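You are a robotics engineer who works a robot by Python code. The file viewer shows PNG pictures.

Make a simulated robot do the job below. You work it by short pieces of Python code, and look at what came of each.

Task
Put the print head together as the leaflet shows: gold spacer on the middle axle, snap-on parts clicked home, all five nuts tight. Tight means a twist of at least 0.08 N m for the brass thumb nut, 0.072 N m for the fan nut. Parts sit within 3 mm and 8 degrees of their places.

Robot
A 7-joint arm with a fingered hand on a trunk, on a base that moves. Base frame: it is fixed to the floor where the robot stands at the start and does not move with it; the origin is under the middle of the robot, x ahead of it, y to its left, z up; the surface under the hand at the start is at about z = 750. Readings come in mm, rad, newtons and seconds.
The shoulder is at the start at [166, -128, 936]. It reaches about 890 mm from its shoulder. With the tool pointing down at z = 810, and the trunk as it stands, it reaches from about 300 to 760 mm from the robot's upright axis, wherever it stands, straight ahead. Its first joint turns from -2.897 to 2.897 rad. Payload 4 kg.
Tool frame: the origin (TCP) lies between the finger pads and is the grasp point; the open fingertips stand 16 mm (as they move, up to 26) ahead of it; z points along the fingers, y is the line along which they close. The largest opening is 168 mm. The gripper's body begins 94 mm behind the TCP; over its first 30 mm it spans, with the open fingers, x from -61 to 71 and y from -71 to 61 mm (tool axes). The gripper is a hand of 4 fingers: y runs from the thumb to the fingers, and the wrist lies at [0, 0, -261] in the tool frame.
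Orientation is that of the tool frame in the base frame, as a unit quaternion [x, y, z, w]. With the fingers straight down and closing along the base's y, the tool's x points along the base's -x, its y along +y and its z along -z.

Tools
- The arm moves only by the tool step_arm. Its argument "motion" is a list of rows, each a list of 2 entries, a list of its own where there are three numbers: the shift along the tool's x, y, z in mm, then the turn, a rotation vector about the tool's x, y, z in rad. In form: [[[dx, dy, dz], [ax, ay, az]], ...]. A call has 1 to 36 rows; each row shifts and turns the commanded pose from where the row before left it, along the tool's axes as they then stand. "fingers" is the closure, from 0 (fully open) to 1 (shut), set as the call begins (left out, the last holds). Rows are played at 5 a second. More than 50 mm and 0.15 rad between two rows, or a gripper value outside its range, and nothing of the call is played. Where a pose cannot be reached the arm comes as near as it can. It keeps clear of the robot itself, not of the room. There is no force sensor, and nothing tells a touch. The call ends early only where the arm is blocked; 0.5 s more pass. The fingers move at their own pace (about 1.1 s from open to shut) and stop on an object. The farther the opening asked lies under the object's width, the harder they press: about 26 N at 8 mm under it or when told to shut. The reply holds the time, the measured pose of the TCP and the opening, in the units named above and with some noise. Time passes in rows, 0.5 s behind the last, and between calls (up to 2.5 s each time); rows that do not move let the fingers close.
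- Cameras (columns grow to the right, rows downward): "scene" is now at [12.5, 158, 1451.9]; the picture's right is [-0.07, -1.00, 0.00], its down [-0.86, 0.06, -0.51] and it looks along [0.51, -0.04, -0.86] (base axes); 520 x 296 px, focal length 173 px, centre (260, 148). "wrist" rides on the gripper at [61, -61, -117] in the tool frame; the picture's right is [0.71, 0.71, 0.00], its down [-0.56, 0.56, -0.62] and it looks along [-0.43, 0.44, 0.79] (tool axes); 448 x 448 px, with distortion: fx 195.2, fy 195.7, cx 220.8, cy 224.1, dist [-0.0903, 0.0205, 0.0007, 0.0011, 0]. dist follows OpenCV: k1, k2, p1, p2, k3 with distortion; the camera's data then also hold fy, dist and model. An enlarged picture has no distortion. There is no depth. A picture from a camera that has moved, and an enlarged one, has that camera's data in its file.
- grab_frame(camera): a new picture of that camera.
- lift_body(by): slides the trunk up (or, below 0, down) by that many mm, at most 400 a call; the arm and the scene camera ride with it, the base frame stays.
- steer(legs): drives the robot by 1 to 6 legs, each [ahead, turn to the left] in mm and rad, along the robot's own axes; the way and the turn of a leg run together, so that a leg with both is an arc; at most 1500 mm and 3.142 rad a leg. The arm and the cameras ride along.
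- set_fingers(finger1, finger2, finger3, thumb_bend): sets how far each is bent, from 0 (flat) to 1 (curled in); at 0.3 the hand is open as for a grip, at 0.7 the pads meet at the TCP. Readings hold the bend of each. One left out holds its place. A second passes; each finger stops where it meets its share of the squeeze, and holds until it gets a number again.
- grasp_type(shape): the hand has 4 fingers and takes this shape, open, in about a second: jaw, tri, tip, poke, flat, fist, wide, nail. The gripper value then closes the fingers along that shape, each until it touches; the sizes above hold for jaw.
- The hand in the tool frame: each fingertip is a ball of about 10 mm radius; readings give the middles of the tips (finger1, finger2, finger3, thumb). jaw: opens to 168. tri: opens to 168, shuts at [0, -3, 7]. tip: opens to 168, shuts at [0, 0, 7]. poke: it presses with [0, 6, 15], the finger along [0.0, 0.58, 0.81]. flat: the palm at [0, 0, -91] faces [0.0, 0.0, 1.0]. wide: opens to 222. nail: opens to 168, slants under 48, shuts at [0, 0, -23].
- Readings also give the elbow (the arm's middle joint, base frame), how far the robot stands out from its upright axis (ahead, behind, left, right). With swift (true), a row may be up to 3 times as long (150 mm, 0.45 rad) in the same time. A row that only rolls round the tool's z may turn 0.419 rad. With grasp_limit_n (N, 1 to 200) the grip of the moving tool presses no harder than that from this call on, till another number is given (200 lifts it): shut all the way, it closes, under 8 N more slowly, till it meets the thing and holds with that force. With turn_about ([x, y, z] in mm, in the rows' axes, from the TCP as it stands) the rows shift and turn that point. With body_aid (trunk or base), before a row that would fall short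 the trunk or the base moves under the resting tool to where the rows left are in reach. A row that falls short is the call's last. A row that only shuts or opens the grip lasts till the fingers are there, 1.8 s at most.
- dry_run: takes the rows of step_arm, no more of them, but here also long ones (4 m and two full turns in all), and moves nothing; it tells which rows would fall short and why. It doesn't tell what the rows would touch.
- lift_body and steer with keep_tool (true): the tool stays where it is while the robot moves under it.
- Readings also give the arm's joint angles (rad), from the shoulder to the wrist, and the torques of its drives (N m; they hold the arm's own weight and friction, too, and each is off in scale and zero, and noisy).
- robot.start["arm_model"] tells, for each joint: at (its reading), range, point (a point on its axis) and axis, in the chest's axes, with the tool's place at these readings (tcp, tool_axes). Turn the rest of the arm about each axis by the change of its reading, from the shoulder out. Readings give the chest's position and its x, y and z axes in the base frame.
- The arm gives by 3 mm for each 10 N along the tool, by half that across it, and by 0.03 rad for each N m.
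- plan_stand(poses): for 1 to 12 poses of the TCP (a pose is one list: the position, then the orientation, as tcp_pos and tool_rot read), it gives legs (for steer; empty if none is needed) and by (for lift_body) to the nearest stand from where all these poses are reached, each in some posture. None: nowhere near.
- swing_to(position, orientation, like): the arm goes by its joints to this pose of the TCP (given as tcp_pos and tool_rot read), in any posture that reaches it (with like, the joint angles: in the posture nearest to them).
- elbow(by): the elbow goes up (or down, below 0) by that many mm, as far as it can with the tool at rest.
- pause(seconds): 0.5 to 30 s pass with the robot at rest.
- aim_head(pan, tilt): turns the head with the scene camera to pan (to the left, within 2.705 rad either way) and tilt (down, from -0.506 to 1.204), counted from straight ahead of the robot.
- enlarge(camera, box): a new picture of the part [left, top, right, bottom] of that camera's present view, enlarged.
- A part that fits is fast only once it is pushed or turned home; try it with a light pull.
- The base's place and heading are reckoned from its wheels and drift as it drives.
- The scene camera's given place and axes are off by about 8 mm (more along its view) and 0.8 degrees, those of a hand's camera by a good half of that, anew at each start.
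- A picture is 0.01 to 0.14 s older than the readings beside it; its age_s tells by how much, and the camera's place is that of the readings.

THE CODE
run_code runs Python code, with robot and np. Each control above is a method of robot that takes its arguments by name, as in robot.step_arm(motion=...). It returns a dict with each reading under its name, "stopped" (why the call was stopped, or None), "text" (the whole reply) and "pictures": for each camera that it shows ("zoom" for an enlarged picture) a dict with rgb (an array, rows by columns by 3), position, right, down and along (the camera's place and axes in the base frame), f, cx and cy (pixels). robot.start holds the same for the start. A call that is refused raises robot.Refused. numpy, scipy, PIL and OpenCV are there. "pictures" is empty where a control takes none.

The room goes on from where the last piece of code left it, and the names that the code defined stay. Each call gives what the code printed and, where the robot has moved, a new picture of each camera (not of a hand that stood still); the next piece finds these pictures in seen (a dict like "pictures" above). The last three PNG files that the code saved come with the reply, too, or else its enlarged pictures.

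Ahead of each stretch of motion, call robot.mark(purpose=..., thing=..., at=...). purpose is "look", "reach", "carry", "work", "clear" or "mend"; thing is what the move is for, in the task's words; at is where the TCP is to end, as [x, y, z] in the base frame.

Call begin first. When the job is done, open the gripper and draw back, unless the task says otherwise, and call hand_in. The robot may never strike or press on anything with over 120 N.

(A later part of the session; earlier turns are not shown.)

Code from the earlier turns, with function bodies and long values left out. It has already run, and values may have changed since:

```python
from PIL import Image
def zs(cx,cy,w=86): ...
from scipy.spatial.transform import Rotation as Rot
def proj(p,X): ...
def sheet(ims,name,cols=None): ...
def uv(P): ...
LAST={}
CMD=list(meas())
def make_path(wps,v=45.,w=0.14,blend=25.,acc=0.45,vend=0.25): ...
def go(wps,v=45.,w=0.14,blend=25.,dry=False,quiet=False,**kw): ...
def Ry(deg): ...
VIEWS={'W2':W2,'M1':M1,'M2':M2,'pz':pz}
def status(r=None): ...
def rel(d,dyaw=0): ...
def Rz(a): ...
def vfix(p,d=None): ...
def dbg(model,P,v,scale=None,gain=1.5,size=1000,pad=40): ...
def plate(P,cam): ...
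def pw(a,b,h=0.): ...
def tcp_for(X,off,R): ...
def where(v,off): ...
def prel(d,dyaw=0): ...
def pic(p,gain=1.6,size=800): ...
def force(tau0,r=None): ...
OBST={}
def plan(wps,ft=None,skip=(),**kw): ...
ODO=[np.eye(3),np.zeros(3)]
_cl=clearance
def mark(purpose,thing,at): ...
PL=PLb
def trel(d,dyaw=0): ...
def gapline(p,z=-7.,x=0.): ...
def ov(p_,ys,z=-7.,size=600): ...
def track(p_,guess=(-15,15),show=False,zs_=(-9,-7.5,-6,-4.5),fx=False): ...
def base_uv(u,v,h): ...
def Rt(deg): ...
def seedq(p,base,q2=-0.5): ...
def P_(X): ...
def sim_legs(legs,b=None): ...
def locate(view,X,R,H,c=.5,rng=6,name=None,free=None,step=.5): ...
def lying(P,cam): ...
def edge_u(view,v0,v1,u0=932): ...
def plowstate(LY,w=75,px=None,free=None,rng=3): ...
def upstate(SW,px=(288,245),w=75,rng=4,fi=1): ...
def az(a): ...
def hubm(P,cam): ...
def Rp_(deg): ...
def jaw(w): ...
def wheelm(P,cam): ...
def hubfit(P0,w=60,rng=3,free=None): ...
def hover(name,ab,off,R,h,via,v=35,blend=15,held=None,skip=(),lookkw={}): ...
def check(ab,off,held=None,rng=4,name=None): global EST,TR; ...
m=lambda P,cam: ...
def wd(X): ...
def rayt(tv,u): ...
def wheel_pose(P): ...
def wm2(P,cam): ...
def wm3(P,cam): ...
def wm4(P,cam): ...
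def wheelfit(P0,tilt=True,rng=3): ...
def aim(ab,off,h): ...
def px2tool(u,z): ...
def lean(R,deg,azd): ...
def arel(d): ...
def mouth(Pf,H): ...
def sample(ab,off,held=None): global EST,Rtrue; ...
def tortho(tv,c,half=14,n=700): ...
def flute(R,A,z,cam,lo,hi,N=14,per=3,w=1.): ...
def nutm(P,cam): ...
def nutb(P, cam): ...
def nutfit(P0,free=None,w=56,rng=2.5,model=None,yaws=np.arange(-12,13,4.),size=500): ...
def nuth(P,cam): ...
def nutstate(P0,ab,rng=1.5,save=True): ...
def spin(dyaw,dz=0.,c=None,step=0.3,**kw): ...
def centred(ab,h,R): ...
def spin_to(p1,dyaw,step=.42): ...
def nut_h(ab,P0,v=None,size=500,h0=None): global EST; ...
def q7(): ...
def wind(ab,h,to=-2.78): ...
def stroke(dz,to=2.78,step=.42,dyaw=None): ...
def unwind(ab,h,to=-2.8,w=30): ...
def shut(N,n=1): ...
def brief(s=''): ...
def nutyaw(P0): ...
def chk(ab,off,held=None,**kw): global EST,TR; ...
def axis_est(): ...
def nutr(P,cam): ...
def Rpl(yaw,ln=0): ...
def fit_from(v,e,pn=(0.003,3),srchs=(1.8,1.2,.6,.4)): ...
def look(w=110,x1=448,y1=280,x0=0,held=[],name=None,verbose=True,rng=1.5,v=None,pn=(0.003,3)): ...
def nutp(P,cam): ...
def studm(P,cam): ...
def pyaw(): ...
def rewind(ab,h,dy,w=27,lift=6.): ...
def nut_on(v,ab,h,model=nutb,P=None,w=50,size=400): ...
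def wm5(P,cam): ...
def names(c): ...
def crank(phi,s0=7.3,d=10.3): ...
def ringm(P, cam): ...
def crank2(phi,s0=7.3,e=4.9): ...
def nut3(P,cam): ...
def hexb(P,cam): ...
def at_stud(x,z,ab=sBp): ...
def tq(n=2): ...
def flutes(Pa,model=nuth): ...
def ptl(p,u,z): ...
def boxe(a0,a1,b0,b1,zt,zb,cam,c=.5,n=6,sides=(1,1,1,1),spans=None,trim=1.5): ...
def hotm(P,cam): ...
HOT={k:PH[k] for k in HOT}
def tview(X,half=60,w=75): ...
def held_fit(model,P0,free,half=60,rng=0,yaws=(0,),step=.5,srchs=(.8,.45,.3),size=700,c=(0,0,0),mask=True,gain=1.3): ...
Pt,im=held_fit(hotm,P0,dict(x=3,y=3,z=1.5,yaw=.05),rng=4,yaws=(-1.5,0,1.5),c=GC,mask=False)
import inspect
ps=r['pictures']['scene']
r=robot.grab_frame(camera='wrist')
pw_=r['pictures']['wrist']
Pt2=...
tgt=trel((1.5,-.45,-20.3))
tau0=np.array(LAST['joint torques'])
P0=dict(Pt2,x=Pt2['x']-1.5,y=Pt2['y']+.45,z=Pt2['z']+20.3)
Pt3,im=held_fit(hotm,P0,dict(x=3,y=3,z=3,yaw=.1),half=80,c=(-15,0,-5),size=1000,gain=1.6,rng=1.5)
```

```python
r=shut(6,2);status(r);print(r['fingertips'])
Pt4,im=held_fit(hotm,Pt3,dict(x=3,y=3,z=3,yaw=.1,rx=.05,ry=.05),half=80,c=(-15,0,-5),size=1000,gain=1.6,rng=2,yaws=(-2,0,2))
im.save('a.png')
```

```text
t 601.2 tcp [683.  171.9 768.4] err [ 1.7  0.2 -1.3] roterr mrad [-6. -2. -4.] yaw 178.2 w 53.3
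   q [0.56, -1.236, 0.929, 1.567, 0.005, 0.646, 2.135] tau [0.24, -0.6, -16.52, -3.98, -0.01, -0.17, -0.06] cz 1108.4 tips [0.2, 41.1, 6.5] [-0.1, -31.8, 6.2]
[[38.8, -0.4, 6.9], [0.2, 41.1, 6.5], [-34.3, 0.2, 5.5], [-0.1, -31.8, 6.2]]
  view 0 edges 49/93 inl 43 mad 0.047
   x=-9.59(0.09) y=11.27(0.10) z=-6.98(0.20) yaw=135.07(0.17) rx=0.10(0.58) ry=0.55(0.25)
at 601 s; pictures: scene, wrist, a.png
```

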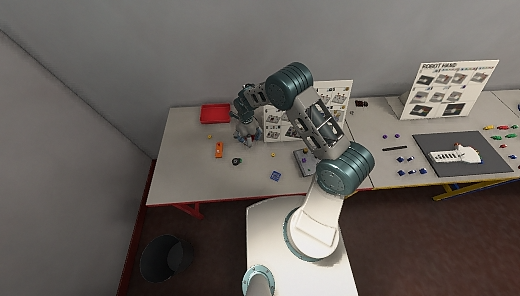

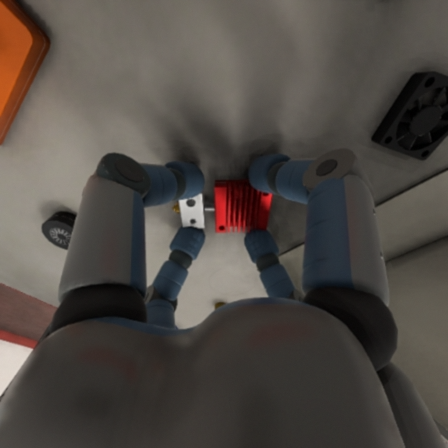

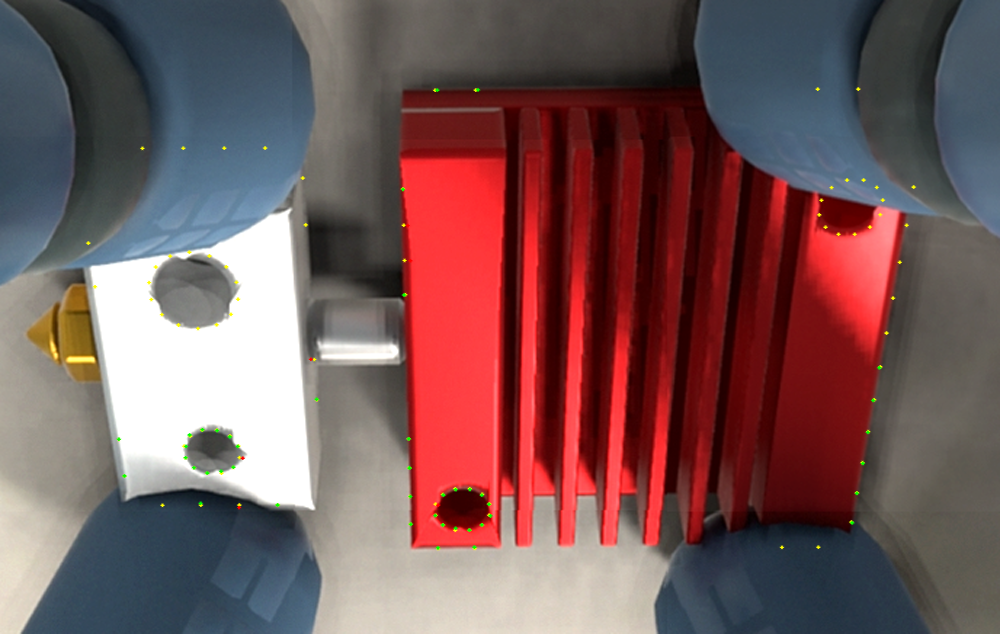

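```python
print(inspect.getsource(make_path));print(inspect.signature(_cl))
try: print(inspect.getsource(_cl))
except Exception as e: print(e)
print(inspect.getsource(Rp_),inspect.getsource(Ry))
for k in ('sink','block'): OBST.pop(k,None)
print(uv(CMD[0]))
Rg=Rp_(-135.07);offH=np.array([Pt4['x'],Pt4['y'],Pt4['z']-HOT['H']])
ph=tcp_for(pw(-55,0,39.5+5),offH,Rg)-np.array([0,2,-1.]);print(ph)
wps=[rel((0,0,20)),(np.array([640,165,825.]),Ry(-178)),(np.array([500,-10,850.]),Ry(-150)),(ph+[0,0,8],Rg),(ph,Rg)]
print(plan(wps,ft=LAST['fingertips'],blend=25))
```

```text
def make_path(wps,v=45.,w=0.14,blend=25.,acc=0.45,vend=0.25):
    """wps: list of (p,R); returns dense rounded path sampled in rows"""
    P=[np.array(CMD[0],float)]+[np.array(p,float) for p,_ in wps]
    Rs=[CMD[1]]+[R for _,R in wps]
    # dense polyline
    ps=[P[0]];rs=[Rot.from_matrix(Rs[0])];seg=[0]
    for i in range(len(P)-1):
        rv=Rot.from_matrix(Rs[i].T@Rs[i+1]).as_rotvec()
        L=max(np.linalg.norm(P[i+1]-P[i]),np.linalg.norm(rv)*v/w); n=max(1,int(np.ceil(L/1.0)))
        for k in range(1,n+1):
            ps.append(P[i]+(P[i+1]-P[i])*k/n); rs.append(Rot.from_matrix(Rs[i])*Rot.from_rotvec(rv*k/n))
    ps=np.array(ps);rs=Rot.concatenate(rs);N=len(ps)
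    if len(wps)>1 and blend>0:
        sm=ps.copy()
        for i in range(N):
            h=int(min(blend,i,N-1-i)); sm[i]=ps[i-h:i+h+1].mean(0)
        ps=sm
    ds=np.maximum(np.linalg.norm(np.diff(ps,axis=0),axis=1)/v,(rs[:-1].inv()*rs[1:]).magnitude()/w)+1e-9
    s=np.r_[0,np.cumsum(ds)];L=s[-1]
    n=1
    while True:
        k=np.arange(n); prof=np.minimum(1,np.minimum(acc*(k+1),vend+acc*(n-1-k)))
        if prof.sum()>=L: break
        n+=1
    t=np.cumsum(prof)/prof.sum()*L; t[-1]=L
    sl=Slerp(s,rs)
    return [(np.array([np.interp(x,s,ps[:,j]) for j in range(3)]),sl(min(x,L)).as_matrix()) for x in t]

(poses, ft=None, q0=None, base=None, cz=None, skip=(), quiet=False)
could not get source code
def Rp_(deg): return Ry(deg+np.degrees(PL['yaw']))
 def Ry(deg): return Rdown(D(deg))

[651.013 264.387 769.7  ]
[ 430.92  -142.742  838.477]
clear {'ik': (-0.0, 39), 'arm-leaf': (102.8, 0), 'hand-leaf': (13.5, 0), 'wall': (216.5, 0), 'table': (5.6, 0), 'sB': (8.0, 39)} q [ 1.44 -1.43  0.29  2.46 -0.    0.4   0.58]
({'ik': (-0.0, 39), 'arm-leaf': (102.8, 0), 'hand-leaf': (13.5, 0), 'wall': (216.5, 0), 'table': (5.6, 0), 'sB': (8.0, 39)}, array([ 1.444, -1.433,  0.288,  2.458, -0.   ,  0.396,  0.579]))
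at 601 s; pictures: none, as the robot has not moved
```

```python
mark('carry','hot end',ph)
go([rel((0,0,20))],v=9)
Pt5,im=held_fit(hotm,Pt4,dict(x=3,y=3,z=3,yaw=.1,rx=.05,ry=.05),half=80,c=(-15,0,-5),size=1000,gain=1.6,rng=1.5,yaws=(-2,0,2))
im.save('a.png');print(LAST['fingertips'])
```

```text
t 602.4 tcp [684.3 172.5 790.7] err [3.  0.8 1. ] roterr mrad [-4. -2. -4.] yaw 178.2 w 53.3
   q [0.562, -1.239, 0.873, 1.583, 0.005, 0.686, 2.135] tau [-0.23, -0.2, -16.13, -4.56, -0.06, -0.01, -0.03] cz 1108.4 tips [0.2, 41.1, 6.5] [-0.1, -31.8, 6.2]
  view 0 edges 46/93 inl 40 mad 0.051
   x=-9.51(0.09) y=11.24(0.09) z=-7.15(0.19) yaw=135.25(0.15) rx=0.04(0.60) ry=0.25(0.26)
[[38.8, -0.4, 6.9], [0.2, 41.1, 6.5], [-34.3, 0.2, 5.5], [-0.1, -31.8, 6.2]]
at 602 s; pictures: scene, wrist, a.png
```

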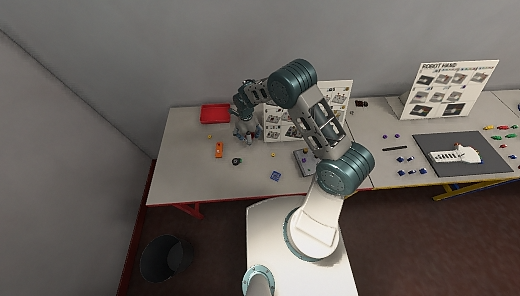

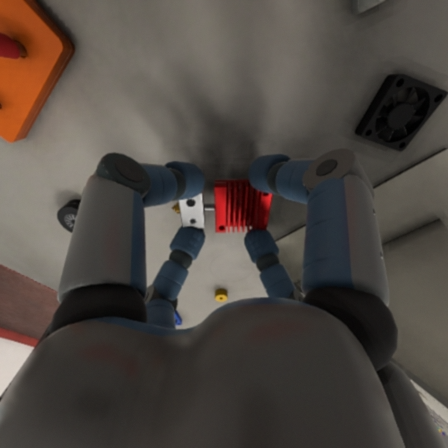

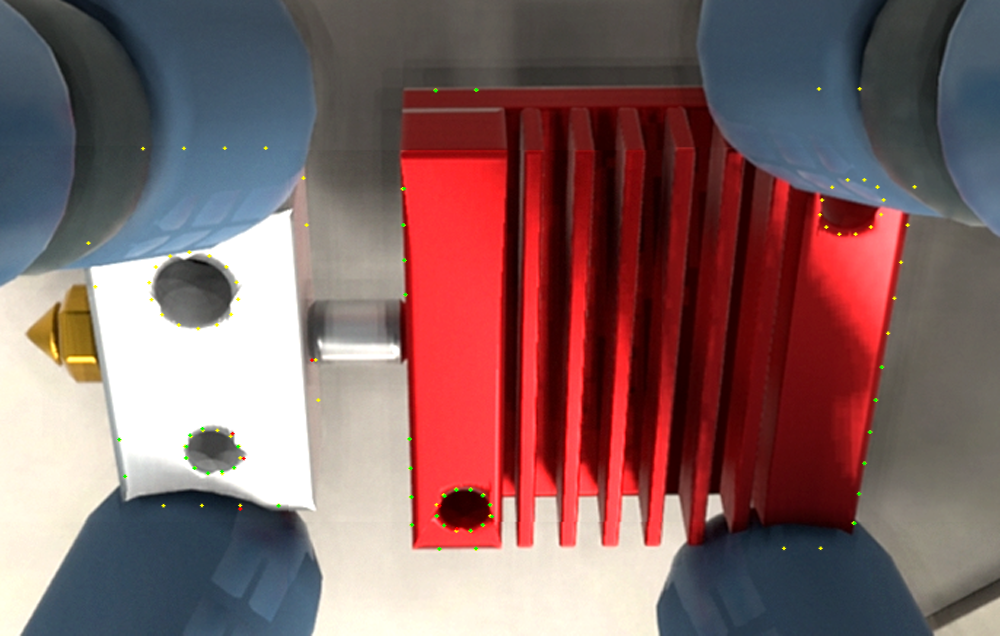

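```python
go(wps[1:],v=32,blend=25)
Pt6,im=held_fit(hotm,Pt5,dict(x=3,y=3,z=3,yaw=.1,rx=.05,ry=.05),half=80,c=(-15,0,-5),size=800,gain=1.6,rng=1.5,yaws=(-2,0,2))
def hotballs(P):
    R=Rz(P['yaw']);o=np.array([P['x'],P['y'],P['z']]);return [(o+R@[a,b,-6],10.) for a in(-14,0,14) for b in(-14,0,14)]+[(o+R@[a,b,-6],10.) for a in(-30,-40,-50) for b in(-8,8)]
v=look(held=hotballs(Pt6),rng=2)
sheet([im,dbg(plate,PL,v,size=1000)],'a.png')
```

```text
t 606.0 tcp [ 431.8 -142.6  839. ] err [0.9 0.1 0.5] roterr mrad [-4.  0. -4.] yaw -132.1 w 53.3
   q [1.527, -1.536, 0.309, 2.4, 0.007, 0.431, 0.599] tau [0.73, -0.92, -9.8, -2.61, 0.01, 0.04, -0.08] cz 1105.0 tips [0.2, 41.1, 6.5] [-0.1, -31.8, 6.2]
  view 0 edges 43/93 inl 38 mad 0.036
   x=-9.43(0.15) y=11.75(0.15) z=-7.22(0.20) yaw=135.42(0.15) rx=1.08(0.72) ry=-0.14(0.29)
view 0 edges 73/194 inl 67 mad 0.035 d [-0.9 -0.8  0.7] [ 0.69 -2.38 -0.75] sd [0.36 0.36 0.14] | starts [67, 67, 42, 52, 35]
  tool in plate [-67.8    1.91  64.1 ] tilt mrad [ 0. -5.] yaw -135.33 true-read [ 1.   2.7 -1. ] true-CMD [ 1.9  2.8 -0.5]
at 606 s; pictures: scene, wrist, a.png
```

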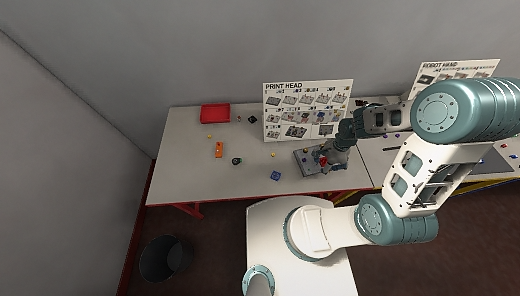

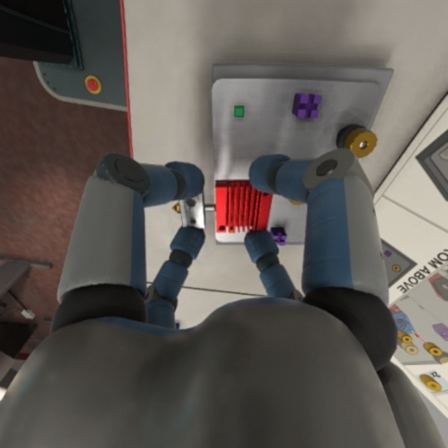

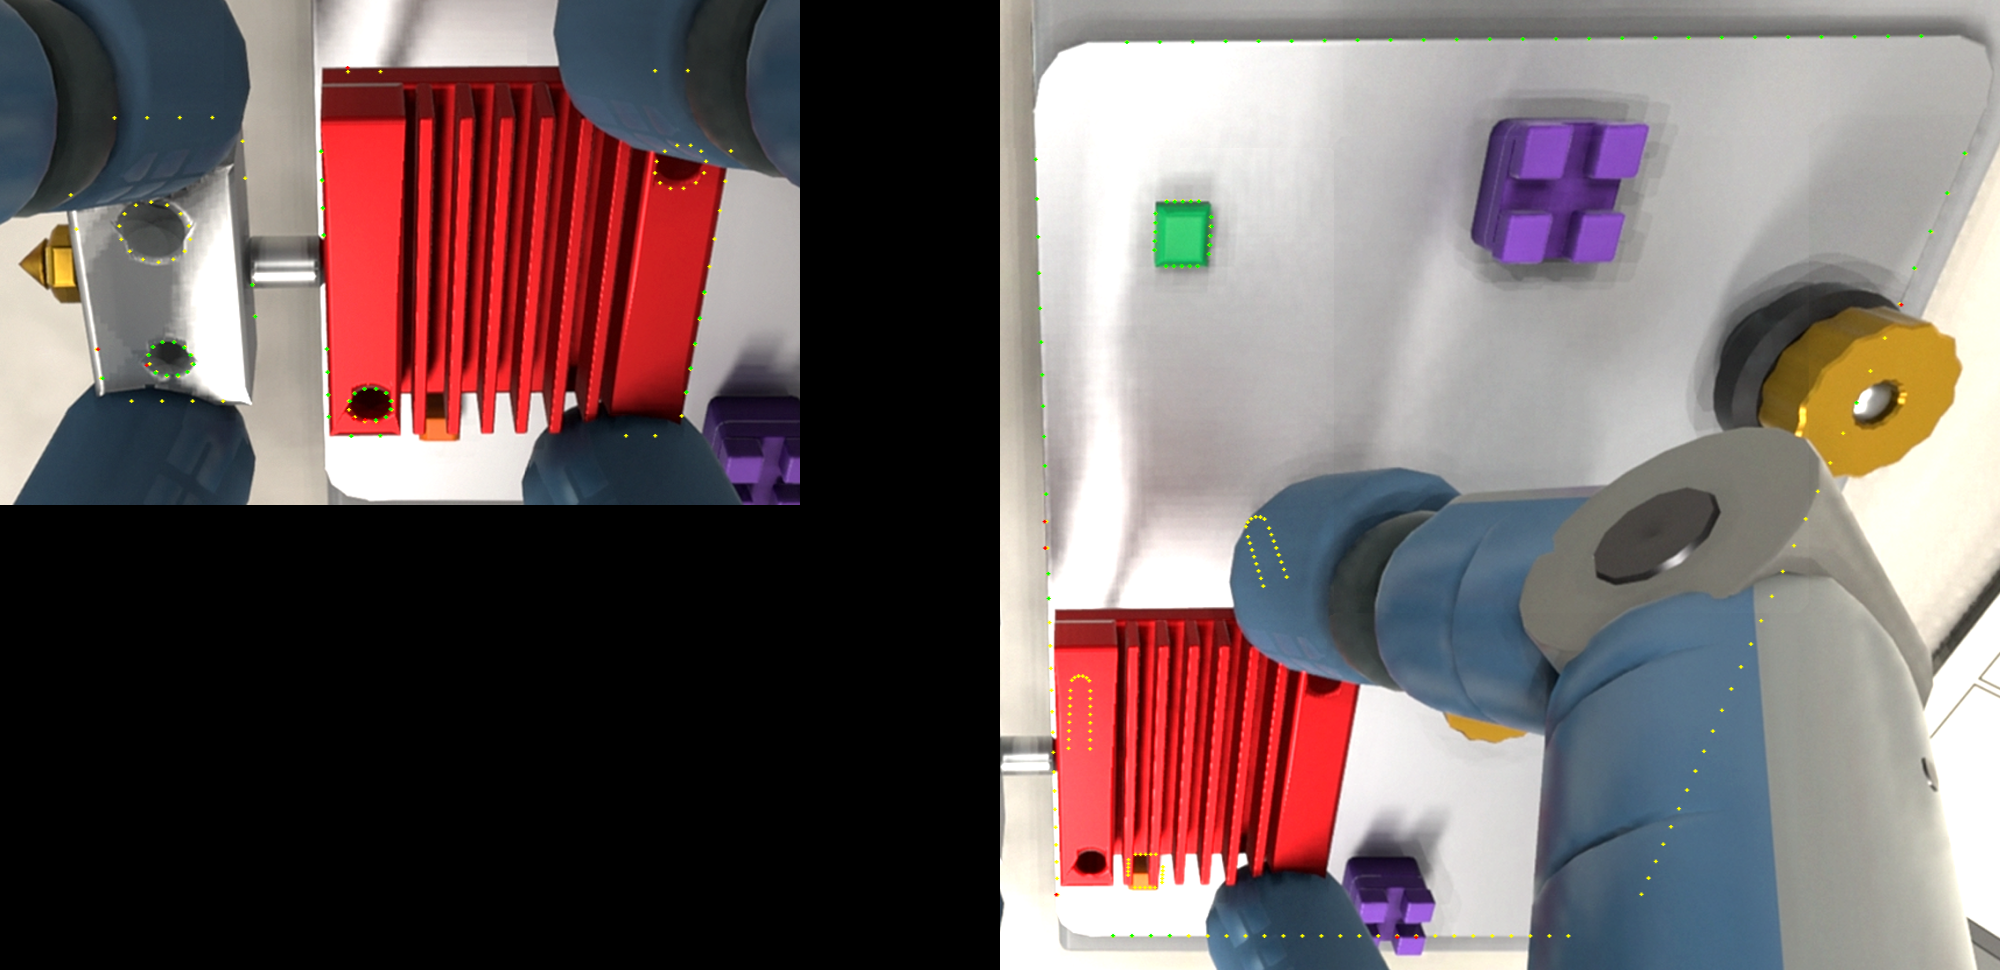

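```python
def partpt(P,X):
    return np.array([P['x'],P['y'],P['z']])+Rot.from_euler('xyz',[P.get('rx',0),P.get('ry',0),P['yaw']]).as_matrix()@np.array(X,float)
for P in (Pt5,Pt6):
    print(where(v,partpt(P,(16,16,-12.1))).round(2),where(v,partpt(P,(-16,-16,-12.1))).round(2))
print({k:round(float(x),2) for k,x in PL.items()})
ims=[pic(zs(x,y,50),1.0,900) for x,y in ((285,118),(330,118))]
sheet(ims,'a.png')
```

```text
[-37.17  16.49  44.71] [-69.21 -15.47  44.99]
[-36.83  16.34  45.05] [-68.77 -15.71  44.53]
{'x': 500.62, 'y': -138.05, 'z': 773.9, 'yaw': 0.06, 'aLa': 39.73, 'aLb': 44.66, 'aRa': 39.98, 'aRb': -44.93, 'sBa': -38.98, 'sBb': 16.05, 'sFa': -71.01, 'sFb': -15.98, 'cLa': -2.95, 'cLb': 68.15, 'cRa': -2.89, 'cRb': -68.17, 'ga': -54.97, 'gb': 62.22, 'oa': -56.66, 'ob': -63.33, 'ra': 2.43, 'rs': 1.97, 'ch': 3.09, 'cz': 3.69, 'gx': 4.01, 'gy': 4.02, 'gz': 4.11, 'oh': 3.83, 'oz': 2.57, 'eL': 85.04, 'eR': -84.75, 'eB': 58.85, 'eF': -76.83, 'ha': 27.0, 'hs': 36.0, 'rta': 1.3, 'rts': 1.15}
at 606 s; pictures: a.png
```

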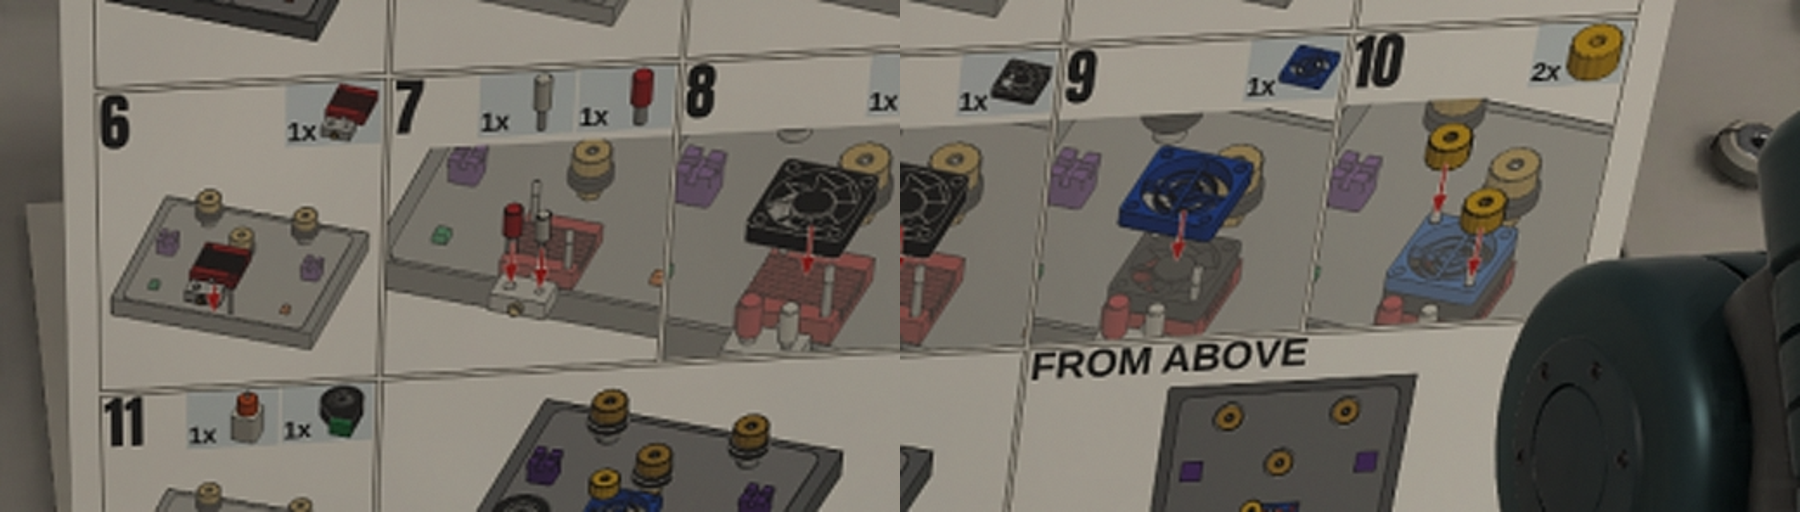

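```python
ims2=[pic(zs(x,y,50),1.0,900) for x,y in ((285,132),(325,132))];sheet(ims+ims2,'leaf.png',2)
go([prel((-2.0,-.4,-2.6))],v=3)
def hotcheck(P,rng=1.):
    global v
    P,im=held_fit(hotm,P,dict(x=3,y=3,z=3,yaw=.1,rx=.01,ry=.02),half=80,c=(-15,0,-5),size=800,gain=1.6)
    v=look(held=hotballs(P),rng=rng)
    print('holes',(where(v,partpt(P,(16,16,-12.1)))-[-39,16.05,0]).round(2),(where(v,partpt(P,(-16,-16,-12.1)))-[-71,-16,0]).round(2))
    return P,im
TR=np.array([1.,2.6,-1.])
Pt7,im=hotcheck(dict(Pt6,rx=0,ry=0));im.save('a.png')
```

```text
t 606.9 tcp [ 430.  -142.2  835.7] err [ 1.1  1.1 -0.2] roterr mrad [-5.  2. -6.] yaw -132.2 w 53.3
   q [1.531, -1.539, 0.311, 2.409, 0.007, 0.421, 0.599] tau [0.6, -0.85, -9.7, -2.71, -0.12, -0.13, -0.07] cz 1105.0 tips [0.2, 41.1, 6.5] [-0.1, -31.8, 6.2]
  view 0 edges 43/93 inl 34 mad 0.062
   x=-9.41(0.14) y=11.77(0.14) z=-7.34(0.18) yaw=135.45(0.14) rx=0.53(0.48) ry=-0.08(0.29)
view 0 edges 69/194 inl 64 mad 0.033 d [-1.6 -0.6 -0.6] [ 0.7  -2.38 -1.93] sd [0.38 0.36 0.15] | starts [64, 64, 63, 64, 64]
  tool in plate [-70.4    2.35  62.46] tilt mrad [-2.4 -6.4] yaw -135.40 true-read [0.2 2.6 0.7] true-CMD [1.3 3.6 0.5]
holes [-0.48  0.53 43.03] [-0.45  0.55 42.97]
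at 607 s; pictures: scene, wrist, leaf.png, a.png
```

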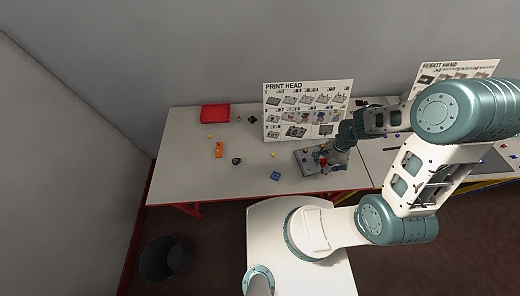

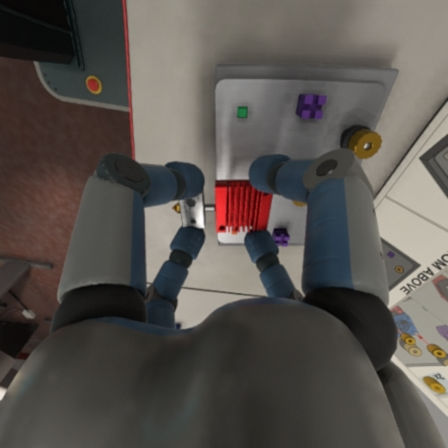

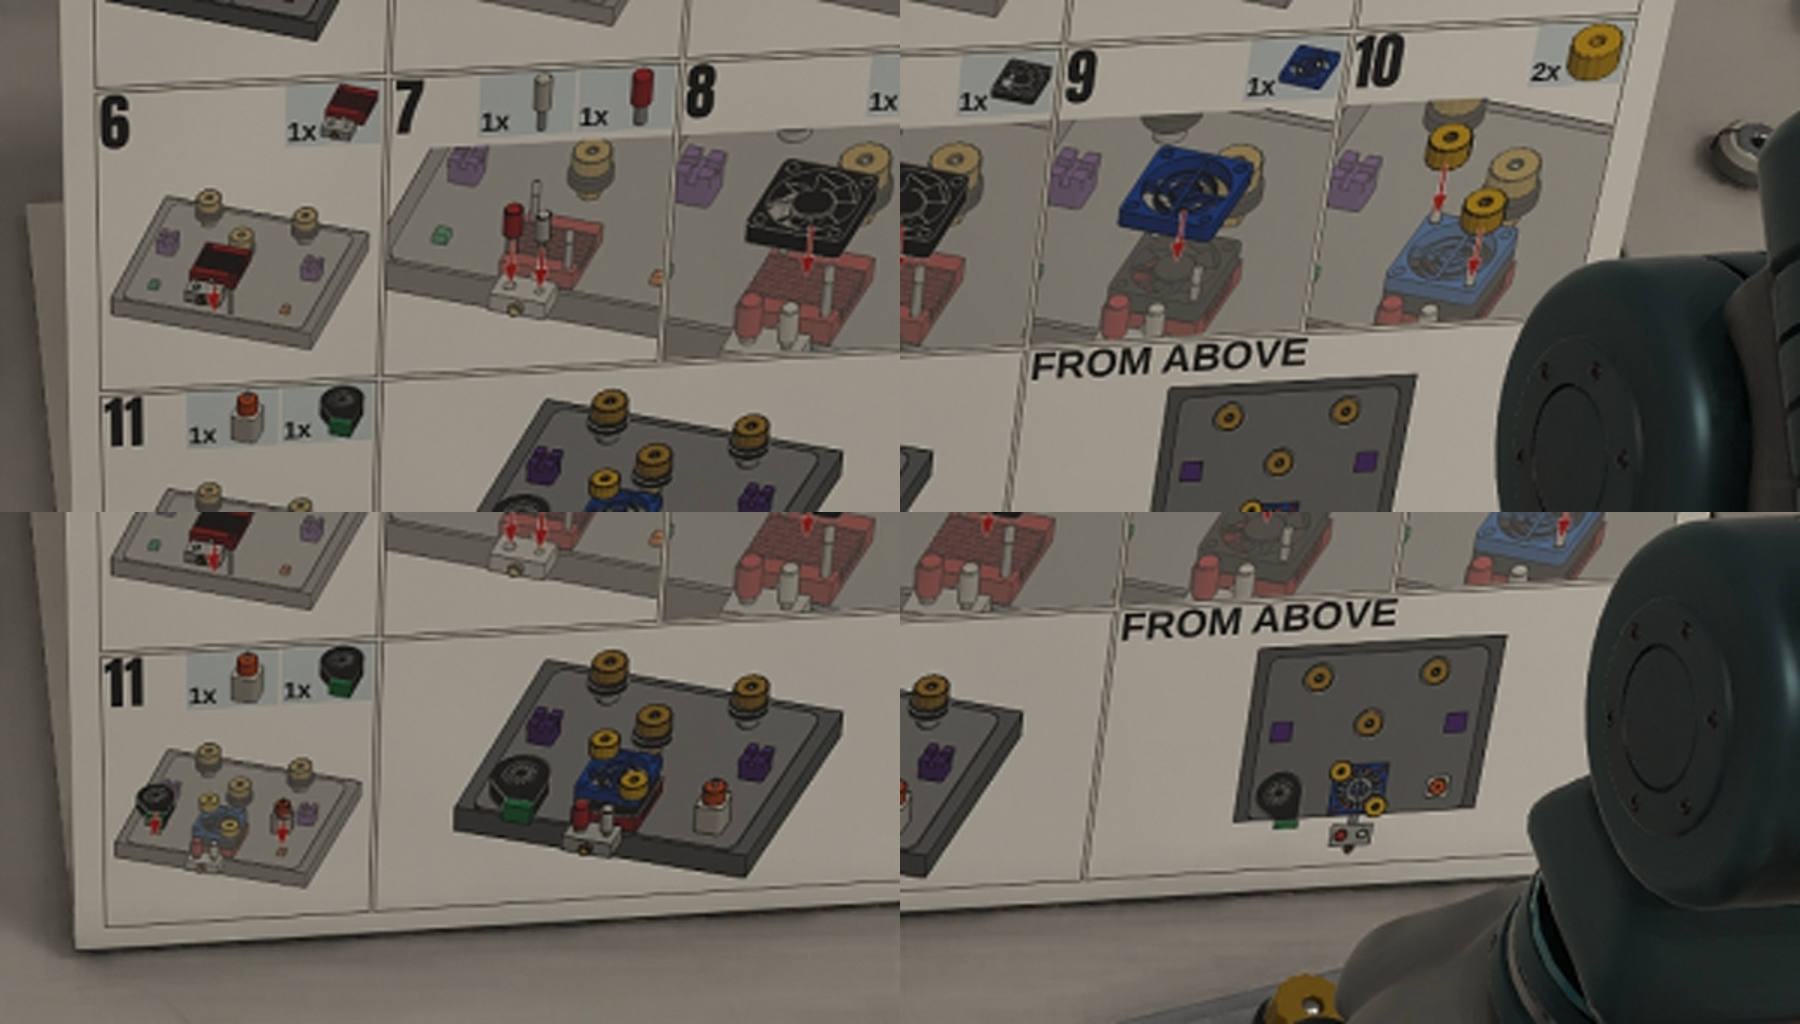

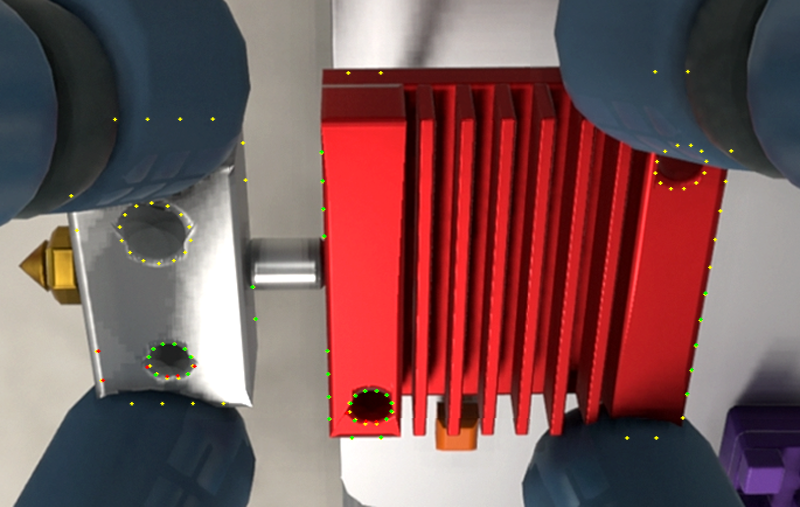

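```python
tau0=np.array(LAST['joint torques'])
go([prel((.25,-.3,-1)),prel((.25,-.3,-7.5))],v=.8,blend=0)
print(force(tau0))
Pt8,im=hotcheck(Pt7);im.save('a.png')
```

```text
t 609.6 tcp [ 431.3 -142.3  829.2] err [2.1 1.2 0.8] roterr mrad [-5.  2. -6.] yaw -132.2 w 53.3
   q [1.525, -1.532, 0.34, 2.407, 0.007, 0.394, 0.599] tau [0.16, -0.49, -9.59, -2.62, -0.05, -0.12, -0.05] cz 1105.0 tips [0.2, 41.1, 6.5] [-0.1, -31.8, 6.2]
[-0.004 -0.194 -0.523]
  view 0 edges 43/93 inl 34 mad 0.057
   x=-9.36(0.14) y=11.81(0.14) z=-7.30(0.18) yaw=135.44(0.14) rx=0.97(0.46) ry=-0.13(0.28)
view 0 edges 75/194 inl 72 mad 0.039 d [4.9 2.5 0.3] [ 0.15 -2.13  0.59] sd [0.31 0.33 0.09] | starts [72, 72, 72, 72, 72]
  tool in plate [-69.43   1.43  54.35] tilt mrad [0.4 0. ] yaw -135.36 true-read [-0.1  1.8 -0.9] true-CMD [ 2.   3.  -0.1]
holes [ 0.54 -0.22 35.27] [ 0.58 -0.21 34.65]
at 610 s; pictures: scene, wrist, a.png
```

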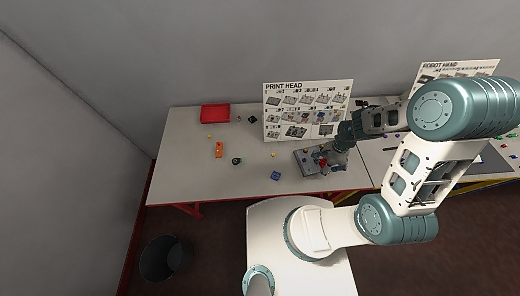

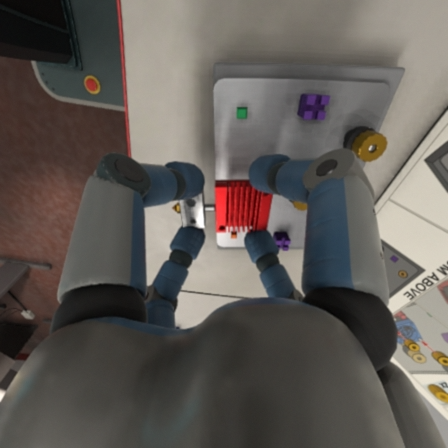

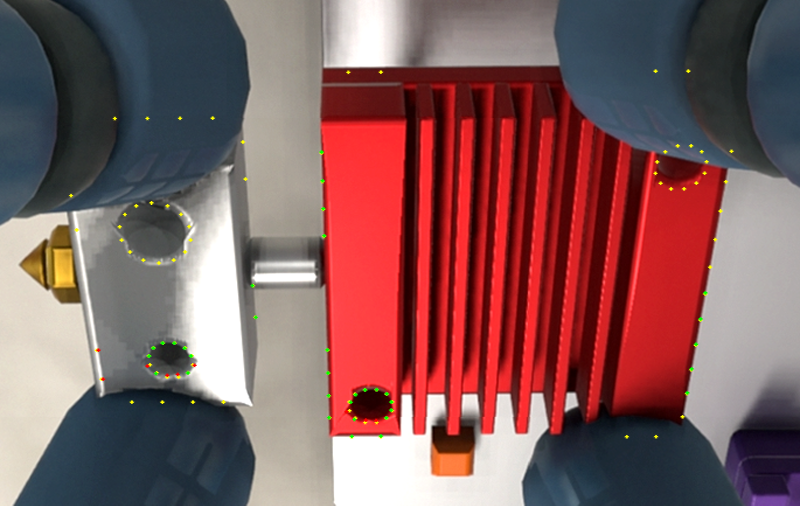

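```python
tau0=np.array(LAST['joint torques'])
go([prel((-.35,.1,-2)),prel((-.35,.1,-34.8))],v=4,blend=0)
print(force(tau0))
Pt9,im=hotcheck(Pt8);im.save('a.png')
```

```text
t 612.3 tcp [ 428.4 -142.8  794.4] err [-0.5  0.7  0.8] roterr mrad [-5.  2. -6.] yaw -132.2 w 52.8
   q [1.55, -1.553, 0.482, 2.377, 0.007, 0.281, 0.597] tau [-0.14, -0.1, -10.27, -2.24, -0.08, -0.17, -0.09] cz 1104.5 tips [0.2, 41.1, 6.5] [-0.1, -31.8, 6.2]
[-0.056  0.09   1.289]
  view 0 edges 41/93 inl 34 mad 0.059
   x=-9.20(0.15) y=12.00(0.14) z=-7.29(0.18) yaw=135.22(0.16) rx=0.96(0.49) ry=-0.44(0.30)
view 0 edges 94/194 inl 93 mad 0.043 d [-2.2 -0.6 -0.9] [ 1.35 -2.18 -1.45] sd [0.21 0.25 0.09] | starts [93, 93, 76, 93, 92]
  tool in plate [-70.42   1.24  20.67] tilt mrad [-2.7 -7.7] yaw -135.37 true-read [1.8 2.  0.2] true-CMD [1.4 2.7 1. ]
holes [-0.36 -0.87  1.48] [-0.44 -0.74  1.03]
at 612 s; pictures: scene, wrist, a.png
```

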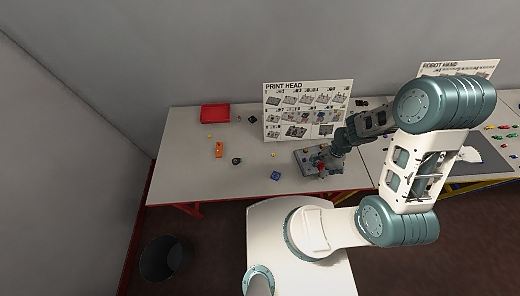

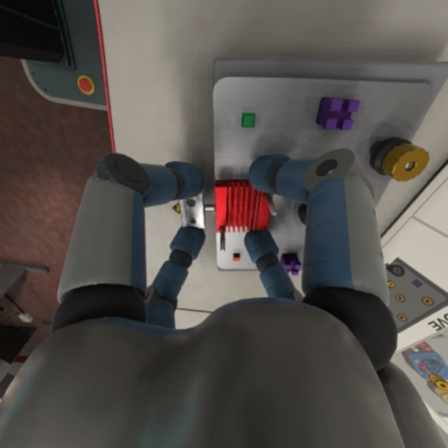

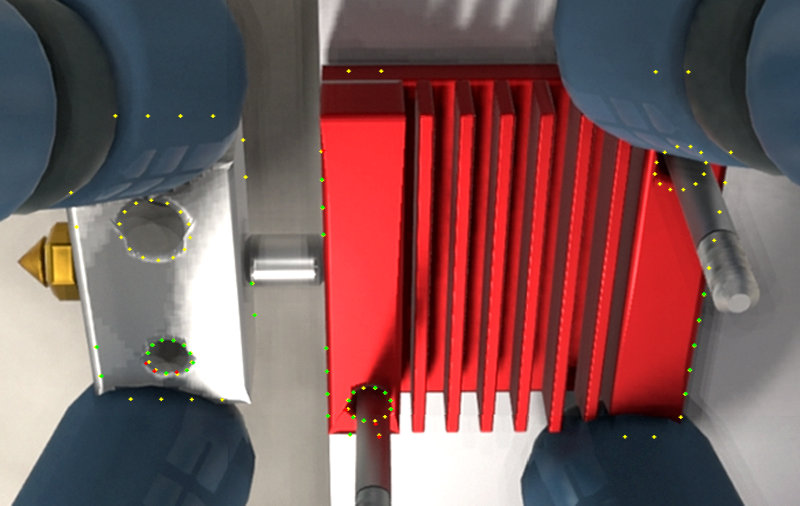

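```python
def crop(p,X,half=150,size=700,gain=1.5):
    q=proj(p,np.array(X,float));a=np.maximum(np.array(q[:2])-half,0).astype(int);b=(np.array(q[:2])+half).astype(int)
    im=Image.fromarray(np.clip(p['rgb'][a[1]:b[1],a[0]:b[0]]*gain,0,255).astype(np.uint8));return im.resize((size,int(size*im.height/im.width)),Image.BICUBIC)
ims=[]
for k in ('b1','b1b','top2','far'):
    p=vfix(VIEWS[k]);print(k,p['position'].round(0),proj(p,np.array([650,333,765.])))
    try: ims.append(crop(p,(650,333,765),260))
    except Exception as e: print(e)
s=proj(seen['scene'],np.array([650,333,765.]));ims.append(pic(zs(s[0],s[1],50),1.3,700))
sheet(ims,'a.png',3)
```

```text
b1 [690. 231. 902.] [3037.949 -410.376]
b1b [692. 230. 885.] [3396.483 -701.697]
division by zero
top2 [ 447. -229.  971.] [2282.237 2161.156]
far [820. 140. 928.] [ 26567.857 -36107.577]
division by zero
at 612 s; pictures: none, as the robot has not moved
```

View /workdir/runs/start0/a.png

```text
read_image /workdir/runs/start0/a.png failed: ret.returncode=1, ret.stderr=b'convert: the picture is 2100x4442 pixels; each side may be at most 4096\n'
```

```python
for k in VIEWS:
    try:
        p=vfix(VIEWS[k]);q=proj(p,np.array([650,333,765.]));print(k,p['position'].round(0),np.round(q),p['rgb'].shape)
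    except Exception as e: print(k,e)
print(proj(seen['scene'],np.array([650,333,765.])), seen['scene']['position'], ODO)
sheet([pic(VIEWS[k],1.3,900) for k in ('b1','b1b','top2','far')],'b.png',2)
```

```text
W2 [ 451.   71. 1129.] [260. 235.] (448, 448, 3)
M1 [ 532.   84. 1017.] [1553. 1745.] (2200, 3100, 3)
M2 [572.  90. 926.] [1450. 1969.] (2200, 3100, 3)
pz [ 451.   71. 1129.] [452. 555.] (448, 448, 3)
M3 [578.  92. 885.] [1446. 2118.] (2200, 3100, 3)
M4 [ 442. -135.  978.] [1952. 2190.] (2200, 3100, 3)
V5 [ 439. -133.  920.] [1961. 2344.] (2200, 3100, 3)
V6 [ 440. -134.  909.] [1972. 2380.] (2200, 3100, 3)
M7 [585. 341. 996.] [1780. 1002.] (2200, 3100, 3)
M8 [ 685.  327. 1087.] [1457.  472.] (2200, 3100, 3)
M9 [ 851.  255. 1161.] [698. 342.] (2200, 3100, 3)
M10 [813. 130. 937.] [  276. 17263.] (2200, 3100, 3)
V11 [ 458. -192. 1117.] [ 2982871. -5216847.] (2200, 3100, 3)
V12 [ 525. -102.  948.] [-1122.  6501.] (2200, 3100, 3)
V7 [ 417. -126.  938.] [3908. 1694.] (2200, 3100, 3)
V8 [516. -13. 944.] [-4460. 11018.] (2200, 3100, 3)
V9 [514. -12. 911.] [-2294.  7136.] (2200, 3100, 3)
V10 [ 232. -160. 1116.] [12263. -8283.] (2200, 3100, 3)
M11 [ 812. -200. 1106.] [ 2022. 11833.] (2200, 3100, 3)
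M13 [ 814. -191. 1121.] [ 2205. 15392.] (2200, 3100, 3)
M14 [ 845. -204.  905.] [3101. 4366.] (2200, 3100, 3)
V13 [525. -99. 945.] [-1142.  6444.] (2200, 3100, 3)
V14 [ 524. -101.  939.] [-1005.  6148.] (2200, 3100, 3)
V15 [ 522. -103.  913.] [-609. 5271.] (2200, 3100, 3)
V16 [ 420. -121.  909.] [4638. 1635.] (2200, 3100, 3)
V17 [453. -68. 919.] [4850. 1241.] (2200, 3100, 3)
far [820. 140. 928.] [ 26568. -36108.] (2200, 3100, 3)
b1 [690. 231. 902.] [3038. -410.] (2200, 3100, 3)
b1b [692. 230. 885.] [3396. -702.] (2200, 3100, 3)
top2 [ 447. -229.  971.] [2282. 2161.] (2200, 3100, 3)
[219.632 148.317] [ 159.1  223.1 1540.5] [array([[1., 0., 0.],
       [0., 1., 0.],
       [0., 0., 1.]]), array([0., 0., 0.])]
at 612 s; pictures: b.png
```

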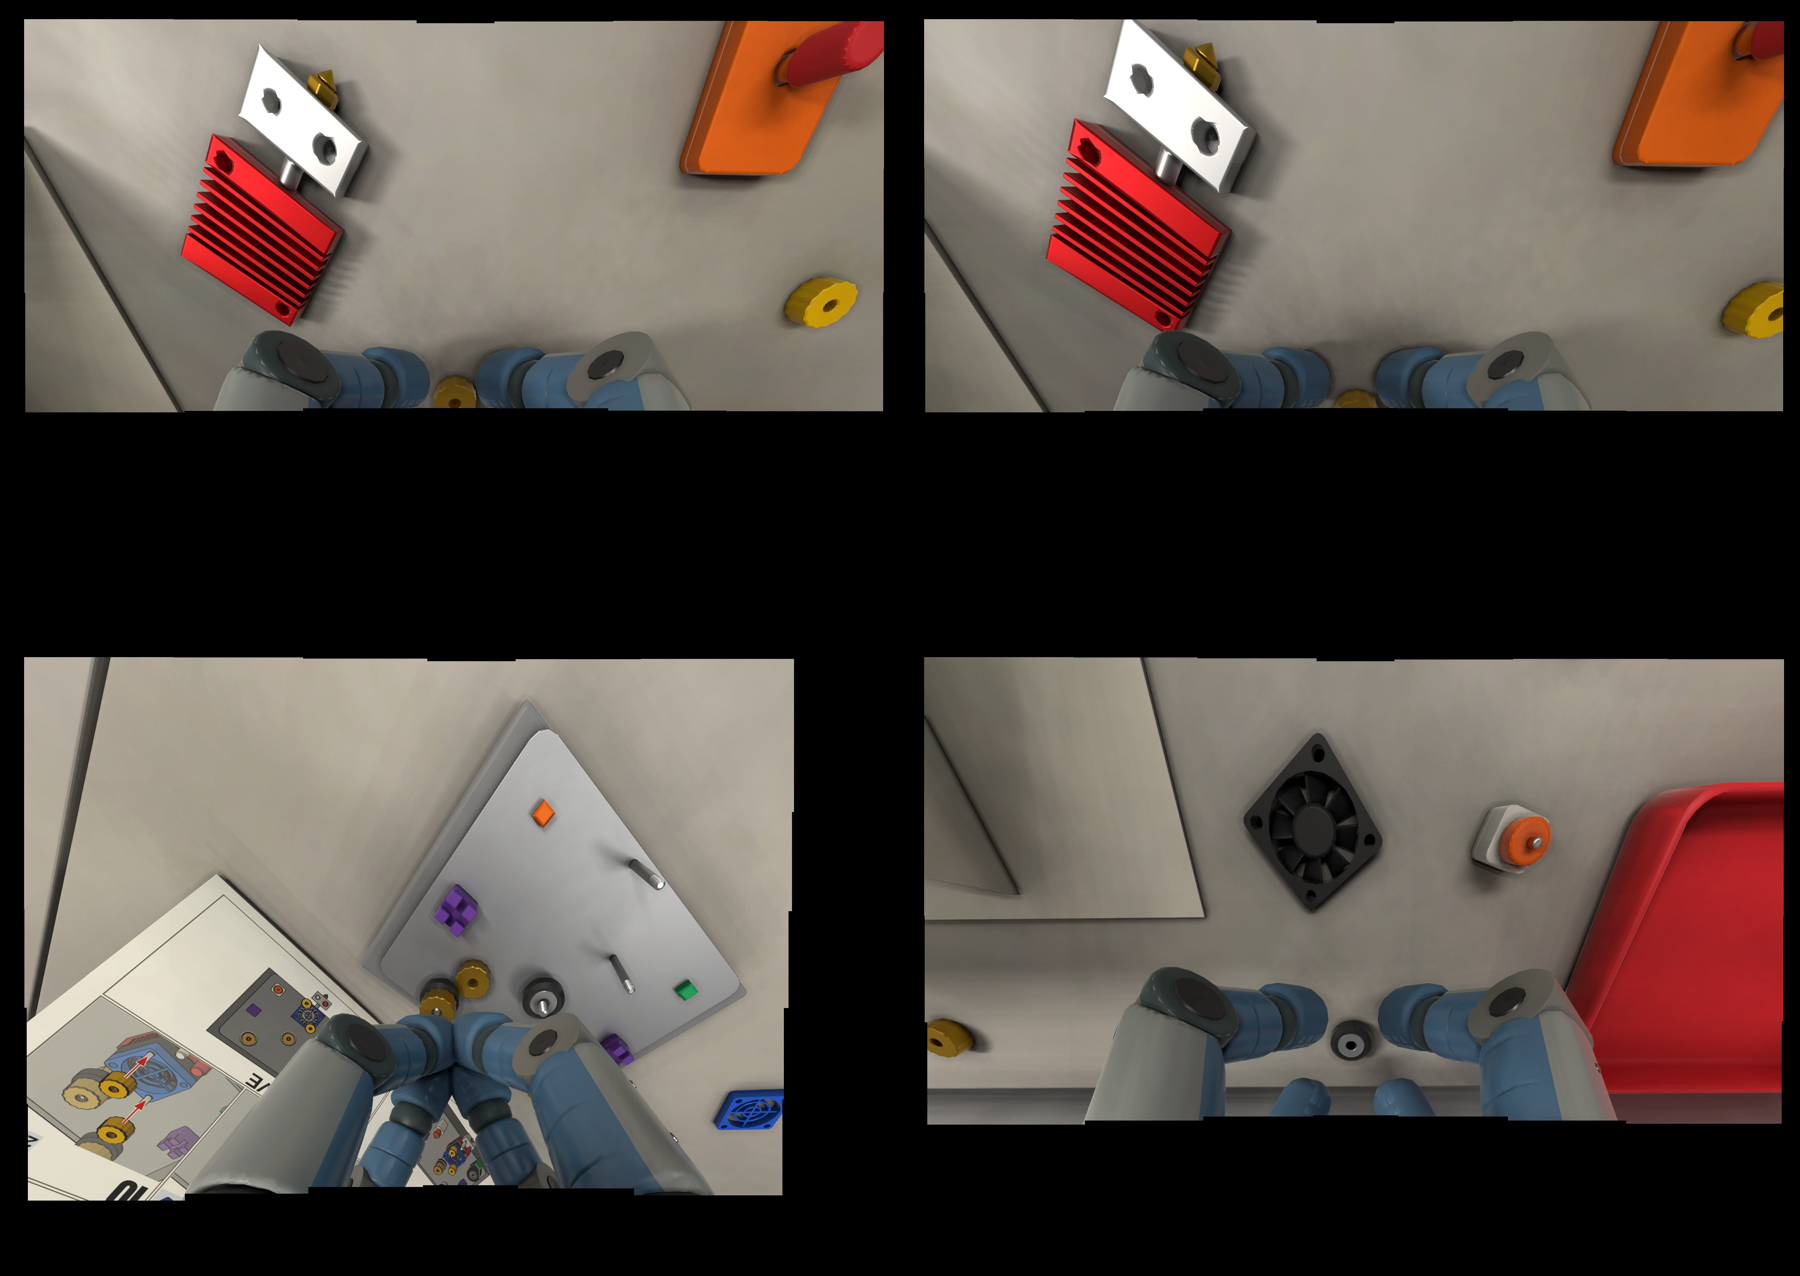

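```python
ims=[]
for k in ('M7','M8','M9'):
    ims.append(crop(vfix(VIEWS[k]),(650,333,765),260).resize((700,700)))
ims.append(pic(zs(219,150,50),1.3,1000))
sheet(ims,'a.png',2)
```

```text
at 612 s; pictures: a.png
```

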